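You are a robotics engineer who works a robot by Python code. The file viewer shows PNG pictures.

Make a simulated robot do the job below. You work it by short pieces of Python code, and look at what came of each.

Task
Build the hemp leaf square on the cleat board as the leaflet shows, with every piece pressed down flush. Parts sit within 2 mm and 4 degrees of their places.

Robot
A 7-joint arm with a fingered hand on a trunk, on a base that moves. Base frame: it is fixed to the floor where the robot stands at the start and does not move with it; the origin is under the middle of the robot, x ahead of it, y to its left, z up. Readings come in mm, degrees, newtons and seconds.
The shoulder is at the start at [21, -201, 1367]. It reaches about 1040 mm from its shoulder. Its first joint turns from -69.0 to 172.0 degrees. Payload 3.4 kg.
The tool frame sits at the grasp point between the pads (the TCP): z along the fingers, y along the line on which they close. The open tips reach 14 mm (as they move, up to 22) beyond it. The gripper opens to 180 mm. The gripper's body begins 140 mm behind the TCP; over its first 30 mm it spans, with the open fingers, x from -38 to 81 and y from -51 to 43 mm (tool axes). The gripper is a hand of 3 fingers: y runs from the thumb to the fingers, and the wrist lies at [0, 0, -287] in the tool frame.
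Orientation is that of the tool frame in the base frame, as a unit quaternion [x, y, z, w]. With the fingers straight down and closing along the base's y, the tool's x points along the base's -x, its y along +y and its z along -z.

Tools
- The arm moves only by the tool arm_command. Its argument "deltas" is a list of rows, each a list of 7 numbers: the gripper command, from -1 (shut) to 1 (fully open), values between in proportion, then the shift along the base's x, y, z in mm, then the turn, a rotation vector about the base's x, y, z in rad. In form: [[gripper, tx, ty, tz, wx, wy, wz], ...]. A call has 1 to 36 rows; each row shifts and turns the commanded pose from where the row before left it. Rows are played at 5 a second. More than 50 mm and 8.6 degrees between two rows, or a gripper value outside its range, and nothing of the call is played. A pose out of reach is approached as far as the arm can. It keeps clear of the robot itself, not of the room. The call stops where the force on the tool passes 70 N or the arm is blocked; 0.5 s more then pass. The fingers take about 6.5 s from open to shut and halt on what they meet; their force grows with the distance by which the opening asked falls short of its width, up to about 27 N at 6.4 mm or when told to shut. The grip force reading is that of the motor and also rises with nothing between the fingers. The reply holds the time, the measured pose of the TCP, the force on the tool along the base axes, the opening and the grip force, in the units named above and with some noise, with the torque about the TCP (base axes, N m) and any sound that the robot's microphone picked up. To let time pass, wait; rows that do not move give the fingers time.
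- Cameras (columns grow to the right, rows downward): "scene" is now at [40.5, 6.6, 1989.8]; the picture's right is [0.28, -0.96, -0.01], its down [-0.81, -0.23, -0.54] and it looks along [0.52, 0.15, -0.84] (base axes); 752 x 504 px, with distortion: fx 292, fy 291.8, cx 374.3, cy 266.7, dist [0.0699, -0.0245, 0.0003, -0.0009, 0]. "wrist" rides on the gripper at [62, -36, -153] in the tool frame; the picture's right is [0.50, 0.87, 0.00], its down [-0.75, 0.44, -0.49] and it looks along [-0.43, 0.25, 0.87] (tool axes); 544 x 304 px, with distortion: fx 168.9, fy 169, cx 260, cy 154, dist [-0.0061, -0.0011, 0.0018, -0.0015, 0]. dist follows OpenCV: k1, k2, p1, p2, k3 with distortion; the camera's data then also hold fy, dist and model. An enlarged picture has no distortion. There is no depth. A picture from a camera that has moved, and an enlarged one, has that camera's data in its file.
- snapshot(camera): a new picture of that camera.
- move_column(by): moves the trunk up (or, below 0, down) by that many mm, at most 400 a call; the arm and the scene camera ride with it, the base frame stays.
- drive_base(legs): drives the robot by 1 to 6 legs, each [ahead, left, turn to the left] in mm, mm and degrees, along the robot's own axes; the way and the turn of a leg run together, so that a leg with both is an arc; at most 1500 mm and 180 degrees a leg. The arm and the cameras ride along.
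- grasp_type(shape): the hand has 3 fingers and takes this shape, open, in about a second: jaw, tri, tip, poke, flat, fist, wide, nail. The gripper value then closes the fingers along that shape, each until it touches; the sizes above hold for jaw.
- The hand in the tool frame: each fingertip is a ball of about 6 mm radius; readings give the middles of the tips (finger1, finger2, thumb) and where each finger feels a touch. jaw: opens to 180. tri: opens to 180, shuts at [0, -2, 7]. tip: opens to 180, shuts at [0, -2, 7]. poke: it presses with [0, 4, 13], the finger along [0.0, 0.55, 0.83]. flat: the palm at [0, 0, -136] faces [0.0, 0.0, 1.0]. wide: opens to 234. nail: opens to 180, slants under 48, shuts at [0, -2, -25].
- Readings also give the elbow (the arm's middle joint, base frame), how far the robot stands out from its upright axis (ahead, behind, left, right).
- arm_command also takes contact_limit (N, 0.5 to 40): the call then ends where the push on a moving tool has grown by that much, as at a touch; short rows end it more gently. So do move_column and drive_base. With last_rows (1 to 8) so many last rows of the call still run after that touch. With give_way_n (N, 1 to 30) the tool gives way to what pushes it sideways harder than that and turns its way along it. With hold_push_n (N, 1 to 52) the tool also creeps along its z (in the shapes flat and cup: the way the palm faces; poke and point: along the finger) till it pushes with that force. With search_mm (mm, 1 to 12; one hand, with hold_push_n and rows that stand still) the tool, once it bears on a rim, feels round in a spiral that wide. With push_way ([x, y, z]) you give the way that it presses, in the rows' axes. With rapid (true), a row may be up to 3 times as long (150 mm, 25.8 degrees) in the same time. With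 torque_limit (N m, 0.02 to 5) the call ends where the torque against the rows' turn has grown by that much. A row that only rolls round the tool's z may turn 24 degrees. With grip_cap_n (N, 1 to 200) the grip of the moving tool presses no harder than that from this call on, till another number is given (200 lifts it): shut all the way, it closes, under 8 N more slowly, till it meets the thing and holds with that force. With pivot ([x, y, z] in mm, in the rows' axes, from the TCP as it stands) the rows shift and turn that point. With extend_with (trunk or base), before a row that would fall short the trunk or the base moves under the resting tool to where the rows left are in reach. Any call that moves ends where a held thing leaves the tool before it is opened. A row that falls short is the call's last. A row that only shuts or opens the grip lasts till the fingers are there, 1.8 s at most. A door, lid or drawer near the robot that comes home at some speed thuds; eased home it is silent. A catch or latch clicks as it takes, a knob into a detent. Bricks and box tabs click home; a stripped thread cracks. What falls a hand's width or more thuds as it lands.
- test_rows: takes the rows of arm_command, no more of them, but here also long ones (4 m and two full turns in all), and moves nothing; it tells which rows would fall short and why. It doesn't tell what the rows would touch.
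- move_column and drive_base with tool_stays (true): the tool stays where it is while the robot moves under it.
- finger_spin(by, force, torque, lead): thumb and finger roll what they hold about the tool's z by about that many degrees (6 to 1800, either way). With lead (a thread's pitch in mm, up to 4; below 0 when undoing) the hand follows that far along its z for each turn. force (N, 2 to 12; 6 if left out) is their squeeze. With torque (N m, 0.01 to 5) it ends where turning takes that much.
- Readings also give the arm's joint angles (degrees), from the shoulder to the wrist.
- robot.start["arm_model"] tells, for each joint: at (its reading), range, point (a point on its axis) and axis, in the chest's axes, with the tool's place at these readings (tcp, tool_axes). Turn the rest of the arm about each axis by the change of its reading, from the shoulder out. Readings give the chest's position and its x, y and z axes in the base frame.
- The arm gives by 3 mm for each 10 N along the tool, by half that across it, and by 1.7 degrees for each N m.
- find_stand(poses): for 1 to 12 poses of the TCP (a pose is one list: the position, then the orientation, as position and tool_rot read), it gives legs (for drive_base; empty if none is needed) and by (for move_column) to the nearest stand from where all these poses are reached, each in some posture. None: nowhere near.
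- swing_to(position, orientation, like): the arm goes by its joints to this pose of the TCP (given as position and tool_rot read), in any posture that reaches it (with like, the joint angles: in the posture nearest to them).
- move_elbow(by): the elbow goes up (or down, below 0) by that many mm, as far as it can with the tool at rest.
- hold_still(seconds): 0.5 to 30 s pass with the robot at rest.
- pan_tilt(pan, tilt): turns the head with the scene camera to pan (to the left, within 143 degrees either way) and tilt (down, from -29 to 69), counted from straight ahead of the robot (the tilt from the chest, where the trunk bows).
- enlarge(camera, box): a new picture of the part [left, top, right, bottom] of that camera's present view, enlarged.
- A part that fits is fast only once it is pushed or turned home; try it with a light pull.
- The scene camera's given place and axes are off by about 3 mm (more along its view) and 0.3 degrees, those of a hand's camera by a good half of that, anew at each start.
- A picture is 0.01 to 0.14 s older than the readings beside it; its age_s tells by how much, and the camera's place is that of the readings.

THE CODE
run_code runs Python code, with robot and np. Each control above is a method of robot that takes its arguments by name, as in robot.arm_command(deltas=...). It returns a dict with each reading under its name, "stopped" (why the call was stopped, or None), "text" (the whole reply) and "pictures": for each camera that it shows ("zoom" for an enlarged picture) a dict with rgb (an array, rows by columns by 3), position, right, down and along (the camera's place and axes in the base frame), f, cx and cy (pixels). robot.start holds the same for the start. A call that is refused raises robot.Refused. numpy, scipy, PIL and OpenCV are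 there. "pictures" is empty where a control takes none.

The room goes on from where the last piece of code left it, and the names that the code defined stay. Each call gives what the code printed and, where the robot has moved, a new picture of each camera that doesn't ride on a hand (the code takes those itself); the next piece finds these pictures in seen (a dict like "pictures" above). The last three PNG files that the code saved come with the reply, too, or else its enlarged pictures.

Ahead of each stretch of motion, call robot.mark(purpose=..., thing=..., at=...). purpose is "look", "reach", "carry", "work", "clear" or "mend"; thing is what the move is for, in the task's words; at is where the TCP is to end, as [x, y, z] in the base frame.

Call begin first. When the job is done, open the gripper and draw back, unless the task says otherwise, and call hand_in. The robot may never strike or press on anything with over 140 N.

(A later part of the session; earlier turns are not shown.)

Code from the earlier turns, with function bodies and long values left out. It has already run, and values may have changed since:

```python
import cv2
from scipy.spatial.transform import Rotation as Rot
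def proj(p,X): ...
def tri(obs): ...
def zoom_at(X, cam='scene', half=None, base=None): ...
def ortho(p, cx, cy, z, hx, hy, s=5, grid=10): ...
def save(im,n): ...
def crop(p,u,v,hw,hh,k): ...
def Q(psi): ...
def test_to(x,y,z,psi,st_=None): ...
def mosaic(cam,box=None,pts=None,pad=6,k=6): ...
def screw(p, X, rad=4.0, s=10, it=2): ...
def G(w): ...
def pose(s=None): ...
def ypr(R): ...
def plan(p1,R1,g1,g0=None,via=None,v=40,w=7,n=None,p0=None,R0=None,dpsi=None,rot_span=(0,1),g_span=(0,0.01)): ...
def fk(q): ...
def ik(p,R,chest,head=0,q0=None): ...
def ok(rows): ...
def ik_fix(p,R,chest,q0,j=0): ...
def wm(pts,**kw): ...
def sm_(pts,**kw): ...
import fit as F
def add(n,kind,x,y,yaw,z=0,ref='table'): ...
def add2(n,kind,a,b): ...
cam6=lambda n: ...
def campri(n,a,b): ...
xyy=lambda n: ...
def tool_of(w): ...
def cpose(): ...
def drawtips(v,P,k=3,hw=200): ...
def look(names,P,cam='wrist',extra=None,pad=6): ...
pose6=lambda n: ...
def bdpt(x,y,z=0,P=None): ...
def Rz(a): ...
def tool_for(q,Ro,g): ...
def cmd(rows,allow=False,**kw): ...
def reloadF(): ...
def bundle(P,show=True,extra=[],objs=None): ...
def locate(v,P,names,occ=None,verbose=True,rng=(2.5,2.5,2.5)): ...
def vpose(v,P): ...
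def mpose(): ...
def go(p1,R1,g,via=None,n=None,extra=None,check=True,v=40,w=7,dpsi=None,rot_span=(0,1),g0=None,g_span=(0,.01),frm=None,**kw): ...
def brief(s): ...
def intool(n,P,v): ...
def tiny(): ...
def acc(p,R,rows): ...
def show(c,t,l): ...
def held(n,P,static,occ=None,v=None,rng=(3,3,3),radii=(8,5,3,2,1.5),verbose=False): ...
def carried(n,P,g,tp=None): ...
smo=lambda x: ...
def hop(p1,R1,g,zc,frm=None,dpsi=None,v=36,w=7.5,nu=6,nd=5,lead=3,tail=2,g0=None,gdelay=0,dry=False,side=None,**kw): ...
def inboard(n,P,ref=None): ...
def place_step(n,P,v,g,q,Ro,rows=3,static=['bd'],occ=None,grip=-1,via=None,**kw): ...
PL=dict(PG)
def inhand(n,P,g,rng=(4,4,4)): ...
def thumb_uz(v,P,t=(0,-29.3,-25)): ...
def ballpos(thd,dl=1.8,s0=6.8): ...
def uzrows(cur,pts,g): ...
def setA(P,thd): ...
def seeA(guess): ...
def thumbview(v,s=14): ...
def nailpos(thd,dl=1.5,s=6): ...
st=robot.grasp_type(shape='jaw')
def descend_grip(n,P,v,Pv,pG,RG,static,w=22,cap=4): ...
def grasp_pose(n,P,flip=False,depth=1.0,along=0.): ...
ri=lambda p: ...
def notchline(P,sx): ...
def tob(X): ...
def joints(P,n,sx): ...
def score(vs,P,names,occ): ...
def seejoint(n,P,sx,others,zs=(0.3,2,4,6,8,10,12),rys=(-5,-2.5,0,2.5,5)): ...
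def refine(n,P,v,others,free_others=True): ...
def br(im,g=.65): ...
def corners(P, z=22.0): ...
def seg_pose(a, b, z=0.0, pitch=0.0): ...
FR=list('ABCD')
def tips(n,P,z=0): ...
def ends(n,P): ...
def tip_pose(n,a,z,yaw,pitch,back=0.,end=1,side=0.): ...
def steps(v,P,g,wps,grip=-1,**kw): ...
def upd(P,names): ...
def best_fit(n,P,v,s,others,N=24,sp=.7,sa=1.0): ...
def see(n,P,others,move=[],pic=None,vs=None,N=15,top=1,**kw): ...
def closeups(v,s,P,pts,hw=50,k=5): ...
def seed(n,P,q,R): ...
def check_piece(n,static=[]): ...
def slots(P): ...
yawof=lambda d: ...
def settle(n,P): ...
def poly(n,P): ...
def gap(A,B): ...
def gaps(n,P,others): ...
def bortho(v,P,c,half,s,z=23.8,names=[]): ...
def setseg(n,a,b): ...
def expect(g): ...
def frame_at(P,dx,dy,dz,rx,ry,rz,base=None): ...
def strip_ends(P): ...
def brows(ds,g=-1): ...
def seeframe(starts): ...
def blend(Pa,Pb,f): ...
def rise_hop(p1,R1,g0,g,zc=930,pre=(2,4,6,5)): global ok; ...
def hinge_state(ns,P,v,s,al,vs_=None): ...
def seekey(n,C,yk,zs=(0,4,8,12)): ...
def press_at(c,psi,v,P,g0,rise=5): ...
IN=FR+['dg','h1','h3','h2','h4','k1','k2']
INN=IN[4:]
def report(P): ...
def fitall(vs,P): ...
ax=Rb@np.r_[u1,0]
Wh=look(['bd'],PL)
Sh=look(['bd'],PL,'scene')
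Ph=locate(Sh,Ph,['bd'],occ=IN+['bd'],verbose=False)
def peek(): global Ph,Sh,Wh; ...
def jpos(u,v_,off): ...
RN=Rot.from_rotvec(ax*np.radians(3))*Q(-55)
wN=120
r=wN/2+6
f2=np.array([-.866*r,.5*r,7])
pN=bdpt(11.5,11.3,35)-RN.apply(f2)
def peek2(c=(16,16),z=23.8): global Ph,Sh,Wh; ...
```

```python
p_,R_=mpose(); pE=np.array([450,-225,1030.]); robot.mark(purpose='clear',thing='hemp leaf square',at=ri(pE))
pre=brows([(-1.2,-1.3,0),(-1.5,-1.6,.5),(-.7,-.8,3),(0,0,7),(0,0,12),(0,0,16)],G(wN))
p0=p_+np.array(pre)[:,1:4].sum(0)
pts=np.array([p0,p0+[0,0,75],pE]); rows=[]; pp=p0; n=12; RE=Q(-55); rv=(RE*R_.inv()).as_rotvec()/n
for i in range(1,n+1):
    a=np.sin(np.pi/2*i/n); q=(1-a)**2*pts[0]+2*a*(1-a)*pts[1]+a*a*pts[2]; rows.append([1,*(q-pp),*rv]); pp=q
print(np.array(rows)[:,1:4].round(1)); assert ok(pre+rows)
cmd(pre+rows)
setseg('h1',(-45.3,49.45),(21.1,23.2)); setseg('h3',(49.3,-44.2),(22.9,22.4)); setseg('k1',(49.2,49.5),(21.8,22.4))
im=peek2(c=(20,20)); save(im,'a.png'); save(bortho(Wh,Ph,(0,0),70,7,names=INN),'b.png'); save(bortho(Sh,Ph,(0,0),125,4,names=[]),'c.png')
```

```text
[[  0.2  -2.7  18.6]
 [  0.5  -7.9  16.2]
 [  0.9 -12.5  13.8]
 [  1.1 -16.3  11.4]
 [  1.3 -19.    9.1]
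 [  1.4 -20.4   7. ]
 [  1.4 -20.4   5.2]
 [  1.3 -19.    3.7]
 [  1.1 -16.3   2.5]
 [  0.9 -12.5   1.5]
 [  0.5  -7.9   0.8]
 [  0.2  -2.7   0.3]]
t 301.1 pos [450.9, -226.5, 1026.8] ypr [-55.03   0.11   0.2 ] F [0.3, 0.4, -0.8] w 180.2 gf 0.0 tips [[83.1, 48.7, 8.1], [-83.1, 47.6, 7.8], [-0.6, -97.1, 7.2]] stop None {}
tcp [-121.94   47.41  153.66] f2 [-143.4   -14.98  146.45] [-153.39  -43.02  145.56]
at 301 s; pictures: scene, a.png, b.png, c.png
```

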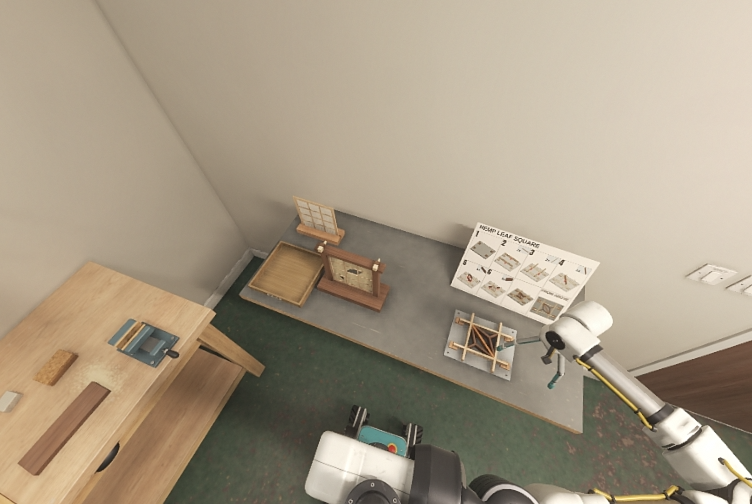

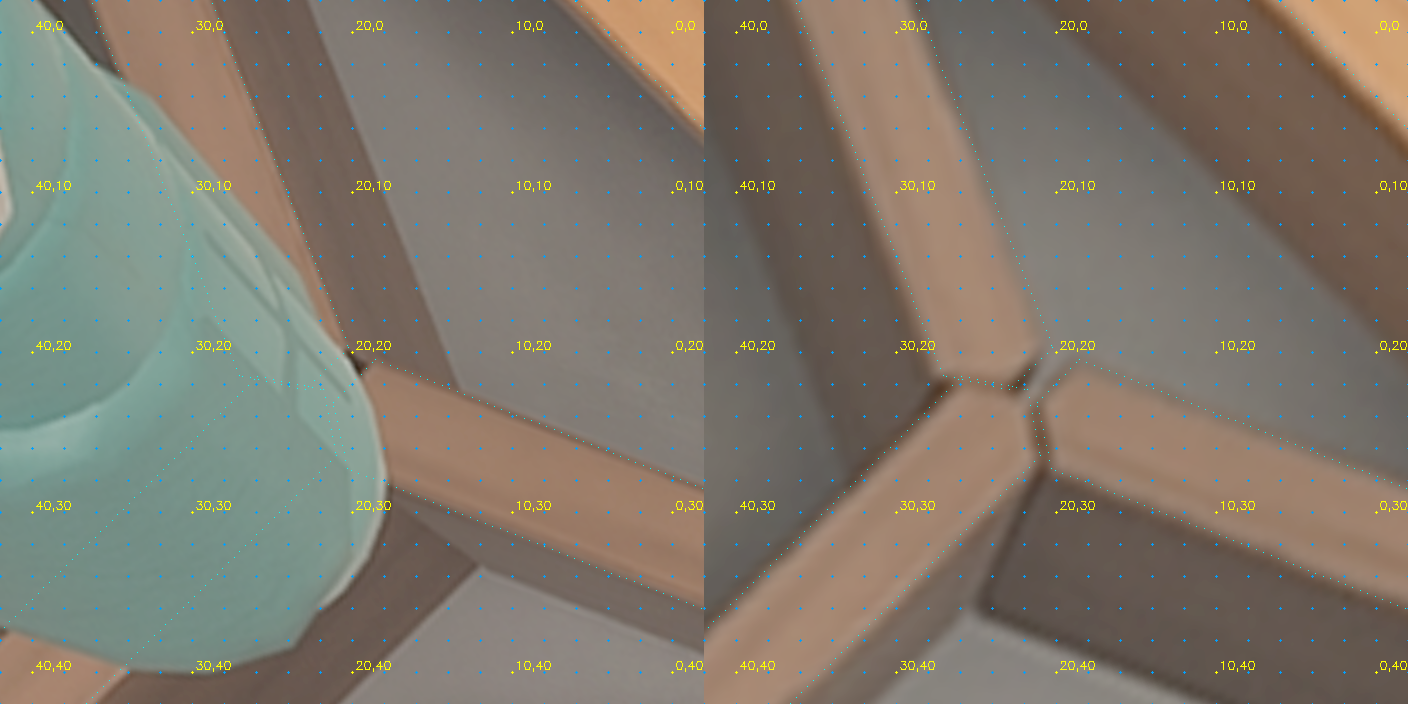

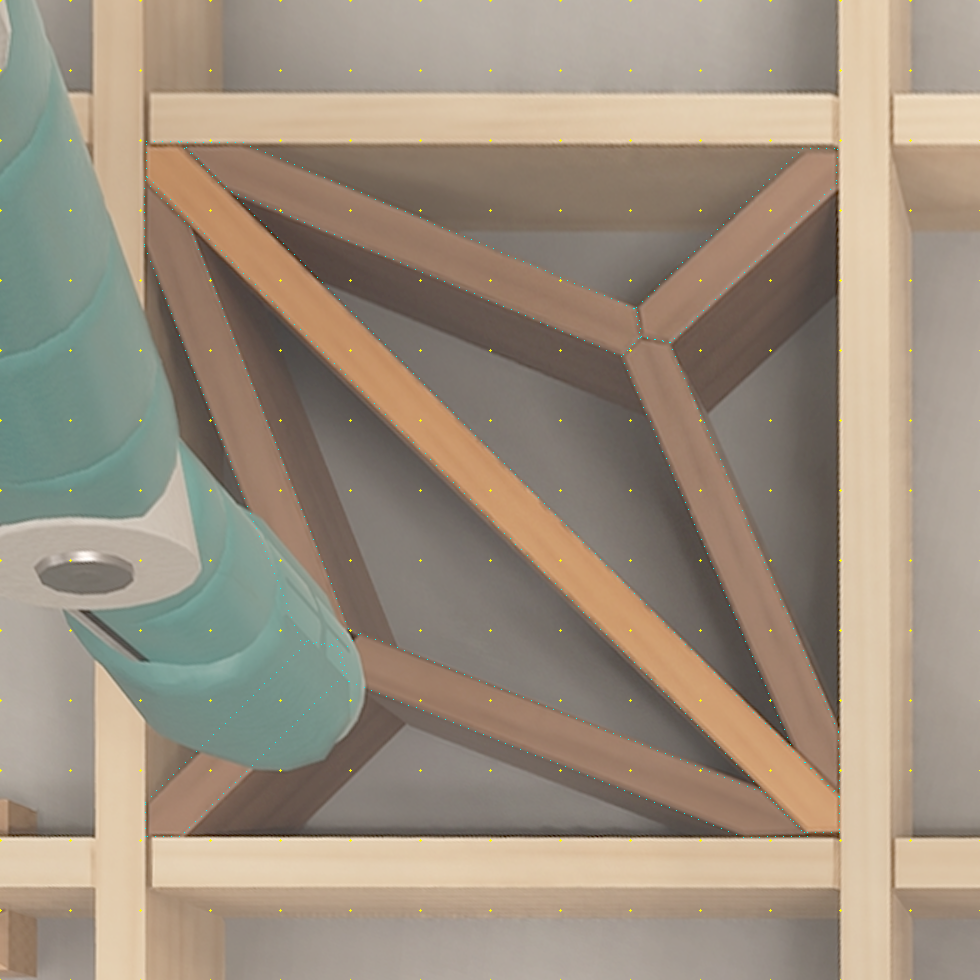

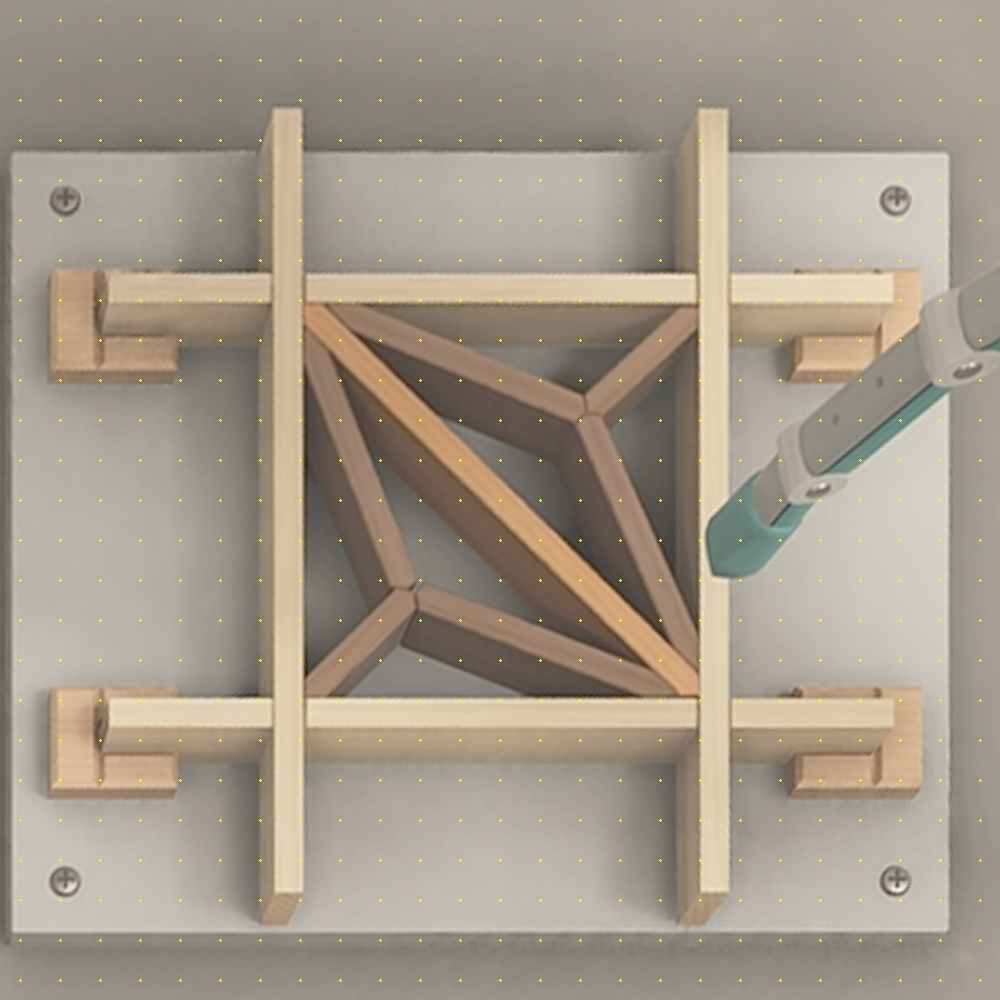

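```python
al=IN+['bd']; P=dict(Ph)
for n in INN:
    for k in pose6(n): P[k]=PL[k]
fr=sum([pose6(n) for n in IN],[]); cf=cam6(Wh['id'])+cam6(Sh['id'])
pri={**{k:(P[k],.5 if k[-2]=='.' else 1.) for k in fr},**campri(Wh['id'],.8,.08),**campri(Sh['id'],.8,.08)}
P=F.fit(P,[(Wh,al),(Sh,al)],fr+cf,radii=(3,2,1.5),occ=al,verbose=False,prior=pri)
report(P); print('as read by eye'); report(PL)
for n in FR:
    q,M=F.opose(n,P); print(n,tob(q+M@[0,0,11.75]),tob(q+M@[98,0,11.75]),tob(q+M@[-98,0,11.75]),'roll %.2f'%P[n+'.rx'])
z=robot.enlarge(camera='scene',box=[445,215,605,330])['pictures']['zoom']['rgb']; save(cv2.resize(z,None,fx=2,fy=2,interpolation=cv2.INTER_CUBIC),'a.png')
z=robot.enlarge(camera='scene',box=[420,303,545,387])['pictures']['zoom']['rgb']; save(cv2.resize(z,None,fx=1.6,fy=1.6,interpolation=cv2.INTER_CUBIC),'b.png')
save(bortho(Wh,P,(0,0),125,5),'c.png')
```

```text
dg centre off [-0.32 -0.36] |0.48| z 0.11 ends [-0.01  0.13] [-0.62 -0.85] dyaw 0.46 roll 0.20 pitch -0.03
h1 centre off [-0.84  0.34] |0.91| z 0.11 ends [-0.93 -0.48] [-0.74  1.16] dyaw 1.27 roll 0.07 pitch -0.17
h3 centre off [0.54 0.39] |0.66| z -0.00 ends [-0.17  0.33] [1.25 0.44] dyaw -1.08 roll 0.21 pitch 0.02
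h2 centre off [ 0.17 -0.11] |0.21| z 0.07 ends [-0.05 -0.09] [ 0.39 -0.14] dyaw -0.10 roll 0.00 pitch 0.39
h4 centre off [-0.05 -0.36] |0.37| z 0.02 ends [-0.68 -0.87] [0.59 0.14] dyaw 1.25 roll -0.16 pitch 0.03
k1 centre off [-0.25  0.32] |0.41| z 0.00 ends [-0.26  0.1 ] [-0.25  0.53] dyaw -0.45 roll -0.23 pitch 0.02
k2 centre off [0.09 0.42] |0.43| z -0.05 ends [-0.26  1.  ] [ 0.44 -0.17] dyaw -1.96 roll 0.21 pitch 0.23
as read by eye
dg centre off [-0.45 -0.43] |0.62| z -0.00 ends [-0.45 -0.25] [-0.45 -0.6 ] dyaw 0.10 roll 0.00 pitch 0.00
h1 centre off [-0.8  0.6] |1.00| z -0.00 ends [-0.82 -0.02] [-0.78  1.22] dyaw 0.93 roll 0.00 pitch 0.00
h3 centre off [0.37 0.4 ] |0.55| z -0.00 ends [-0.22  0.39] [0.97 0.41] dyaw -0.88 roll 0.00 pitch 0.00
h2 centre off [0.15 0.02] |0.15| z -0.00 ends [-0.15 -0.14] [0.45 0.19] dyaw -0.43 roll 0.00 pitch 0.00
h4 centre off [ 0.02 -0.35] |0.35| z -0.00 ends [-0.47 -0.79] [0.52 0.09] dyaw 1.00 roll 0.00 pitch 0.00
k1 centre off [-0.23  0.23] |0.32| z -0.00 ends [-0.26  0.04] [-0.19  0.41] dyaw -0.32 roll 0.00 pitch 0.00
k2 centre off [0.08 0.37] |0.38| z -0.00 ends [-0.11  0.79] [ 0.26 -0.04] dyaw -1.25 roll 0.00 pitch 0.00
A [ -0.18 -53.03  12.22] [ 97.82 -52.98  12.58] [-98.18 -53.08  11.86] roll -0.10
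B [-0.39 53.18 12.12] [-98.39  53.26  12.03] [97.61 53.11 12.21] roll -0.01
C [52.99  0.06 12.13] [ 53.16 -97.94  12.3 ] [52.81 98.06 11.96] roll 0.02
D [-53.45   0.05  12.03] [-53.29 -97.95  12.04] [-53.61  98.05  12.01] roll 0.13
at 301 s; pictures: a.png, b.png, c.png
```

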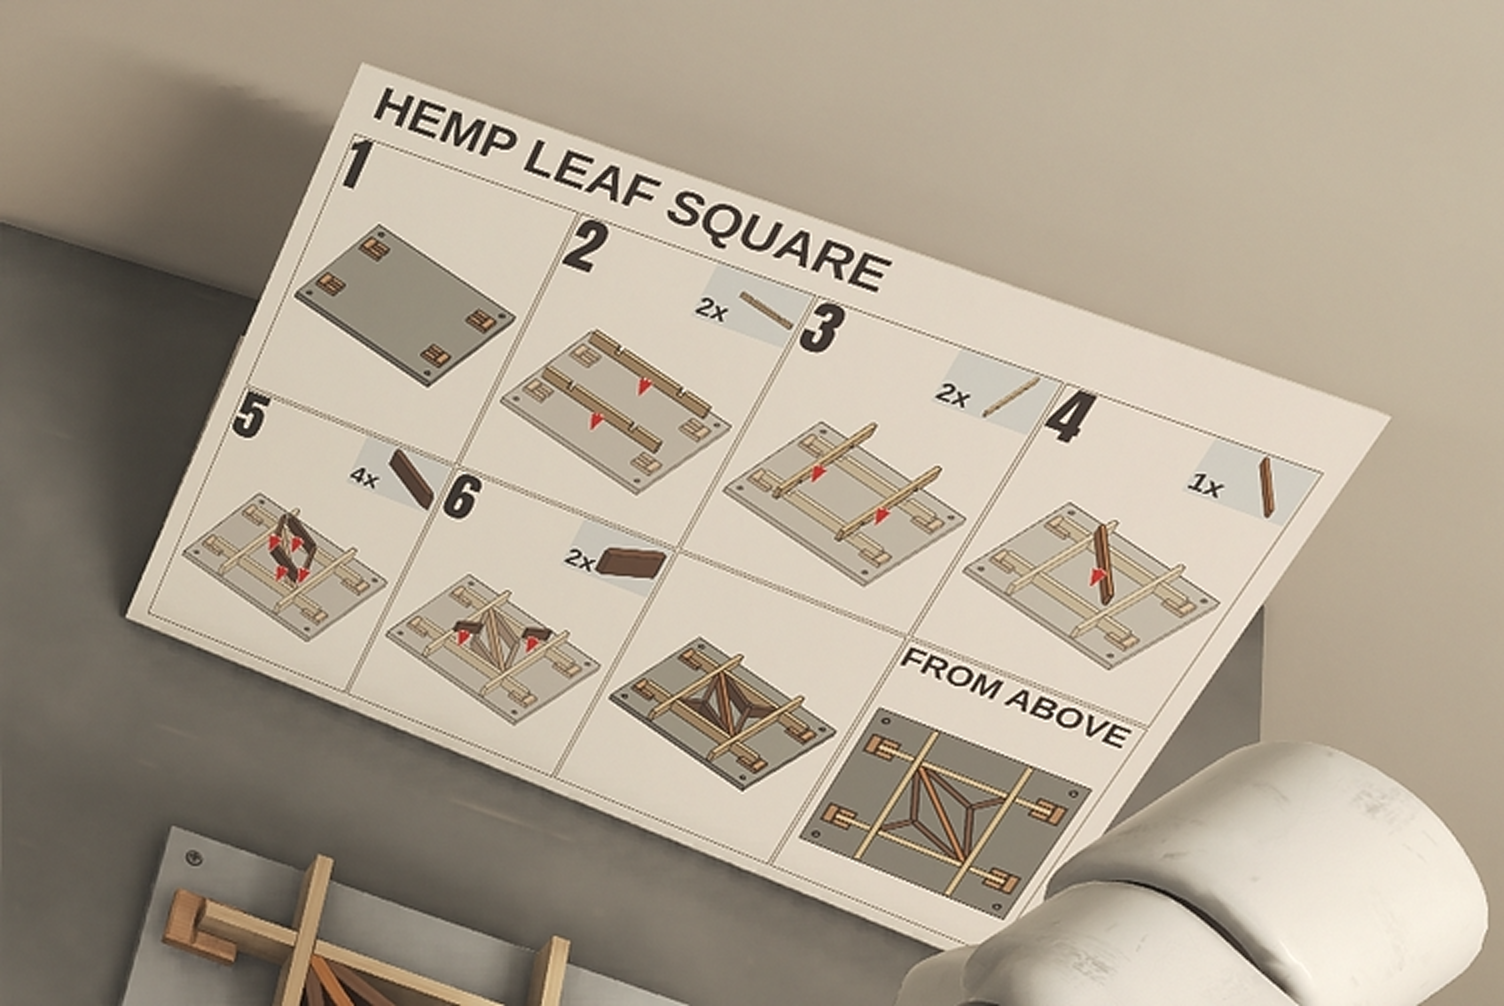

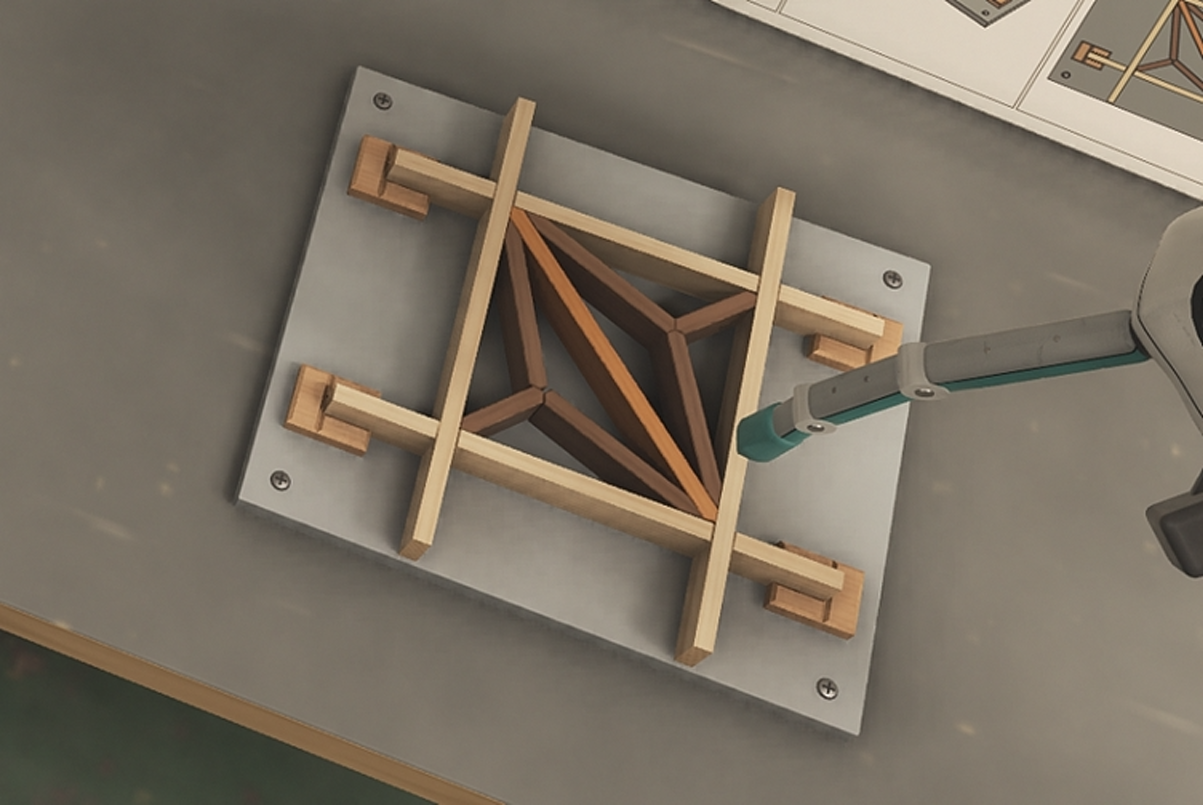

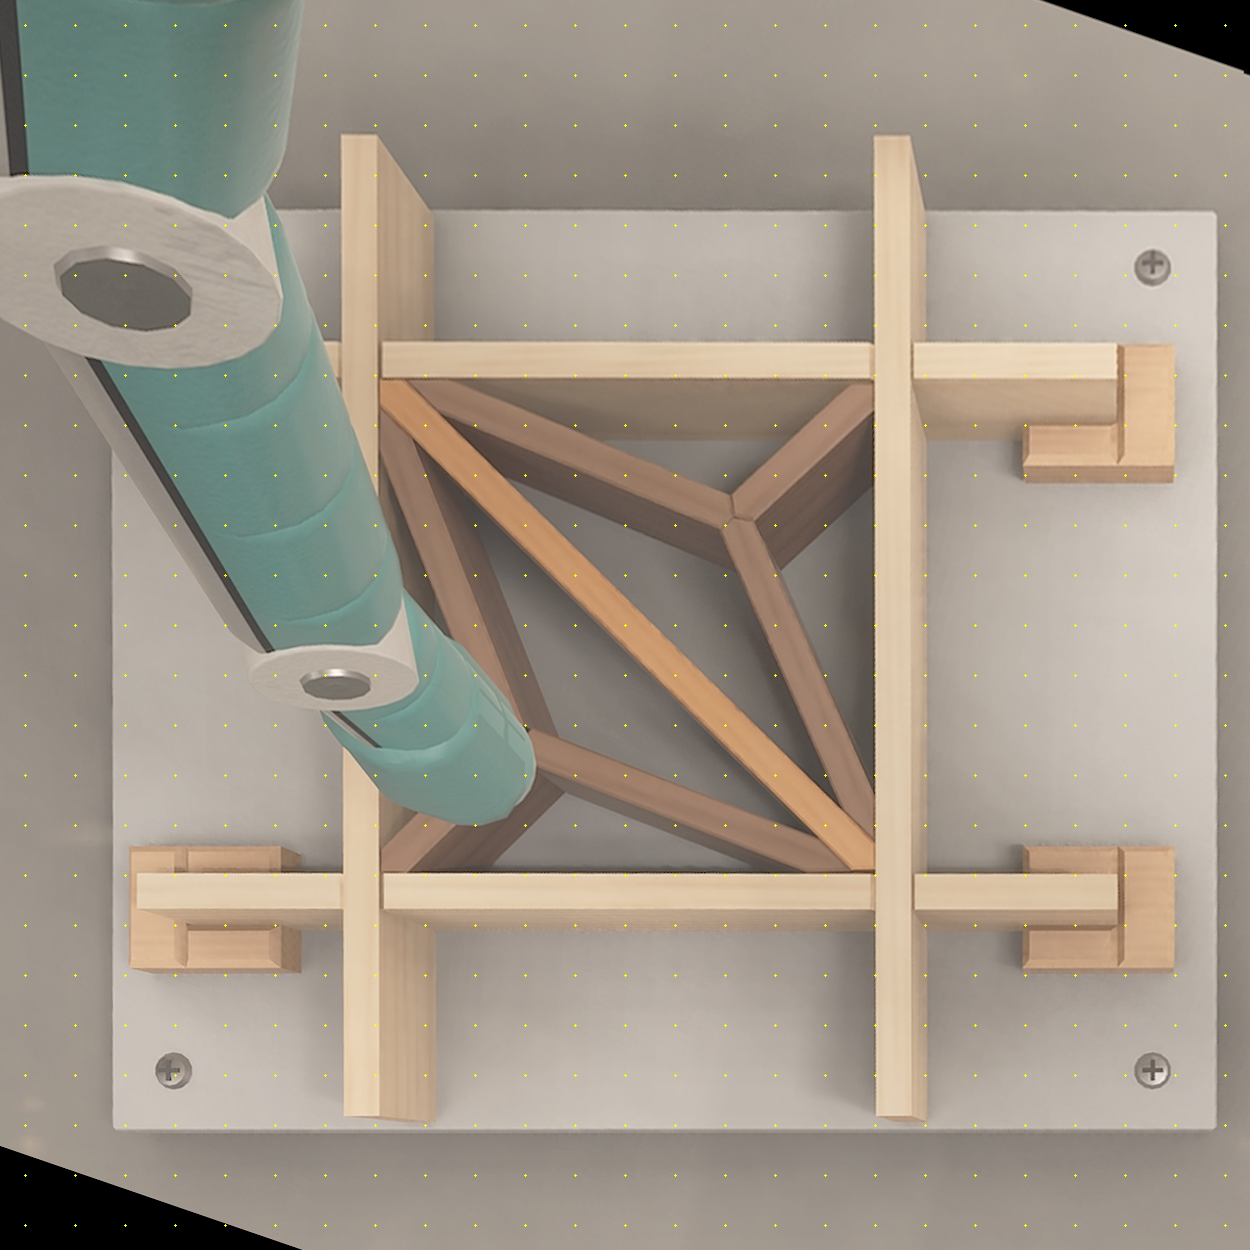

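Request:
hand_in()

```text
Handed in.
```

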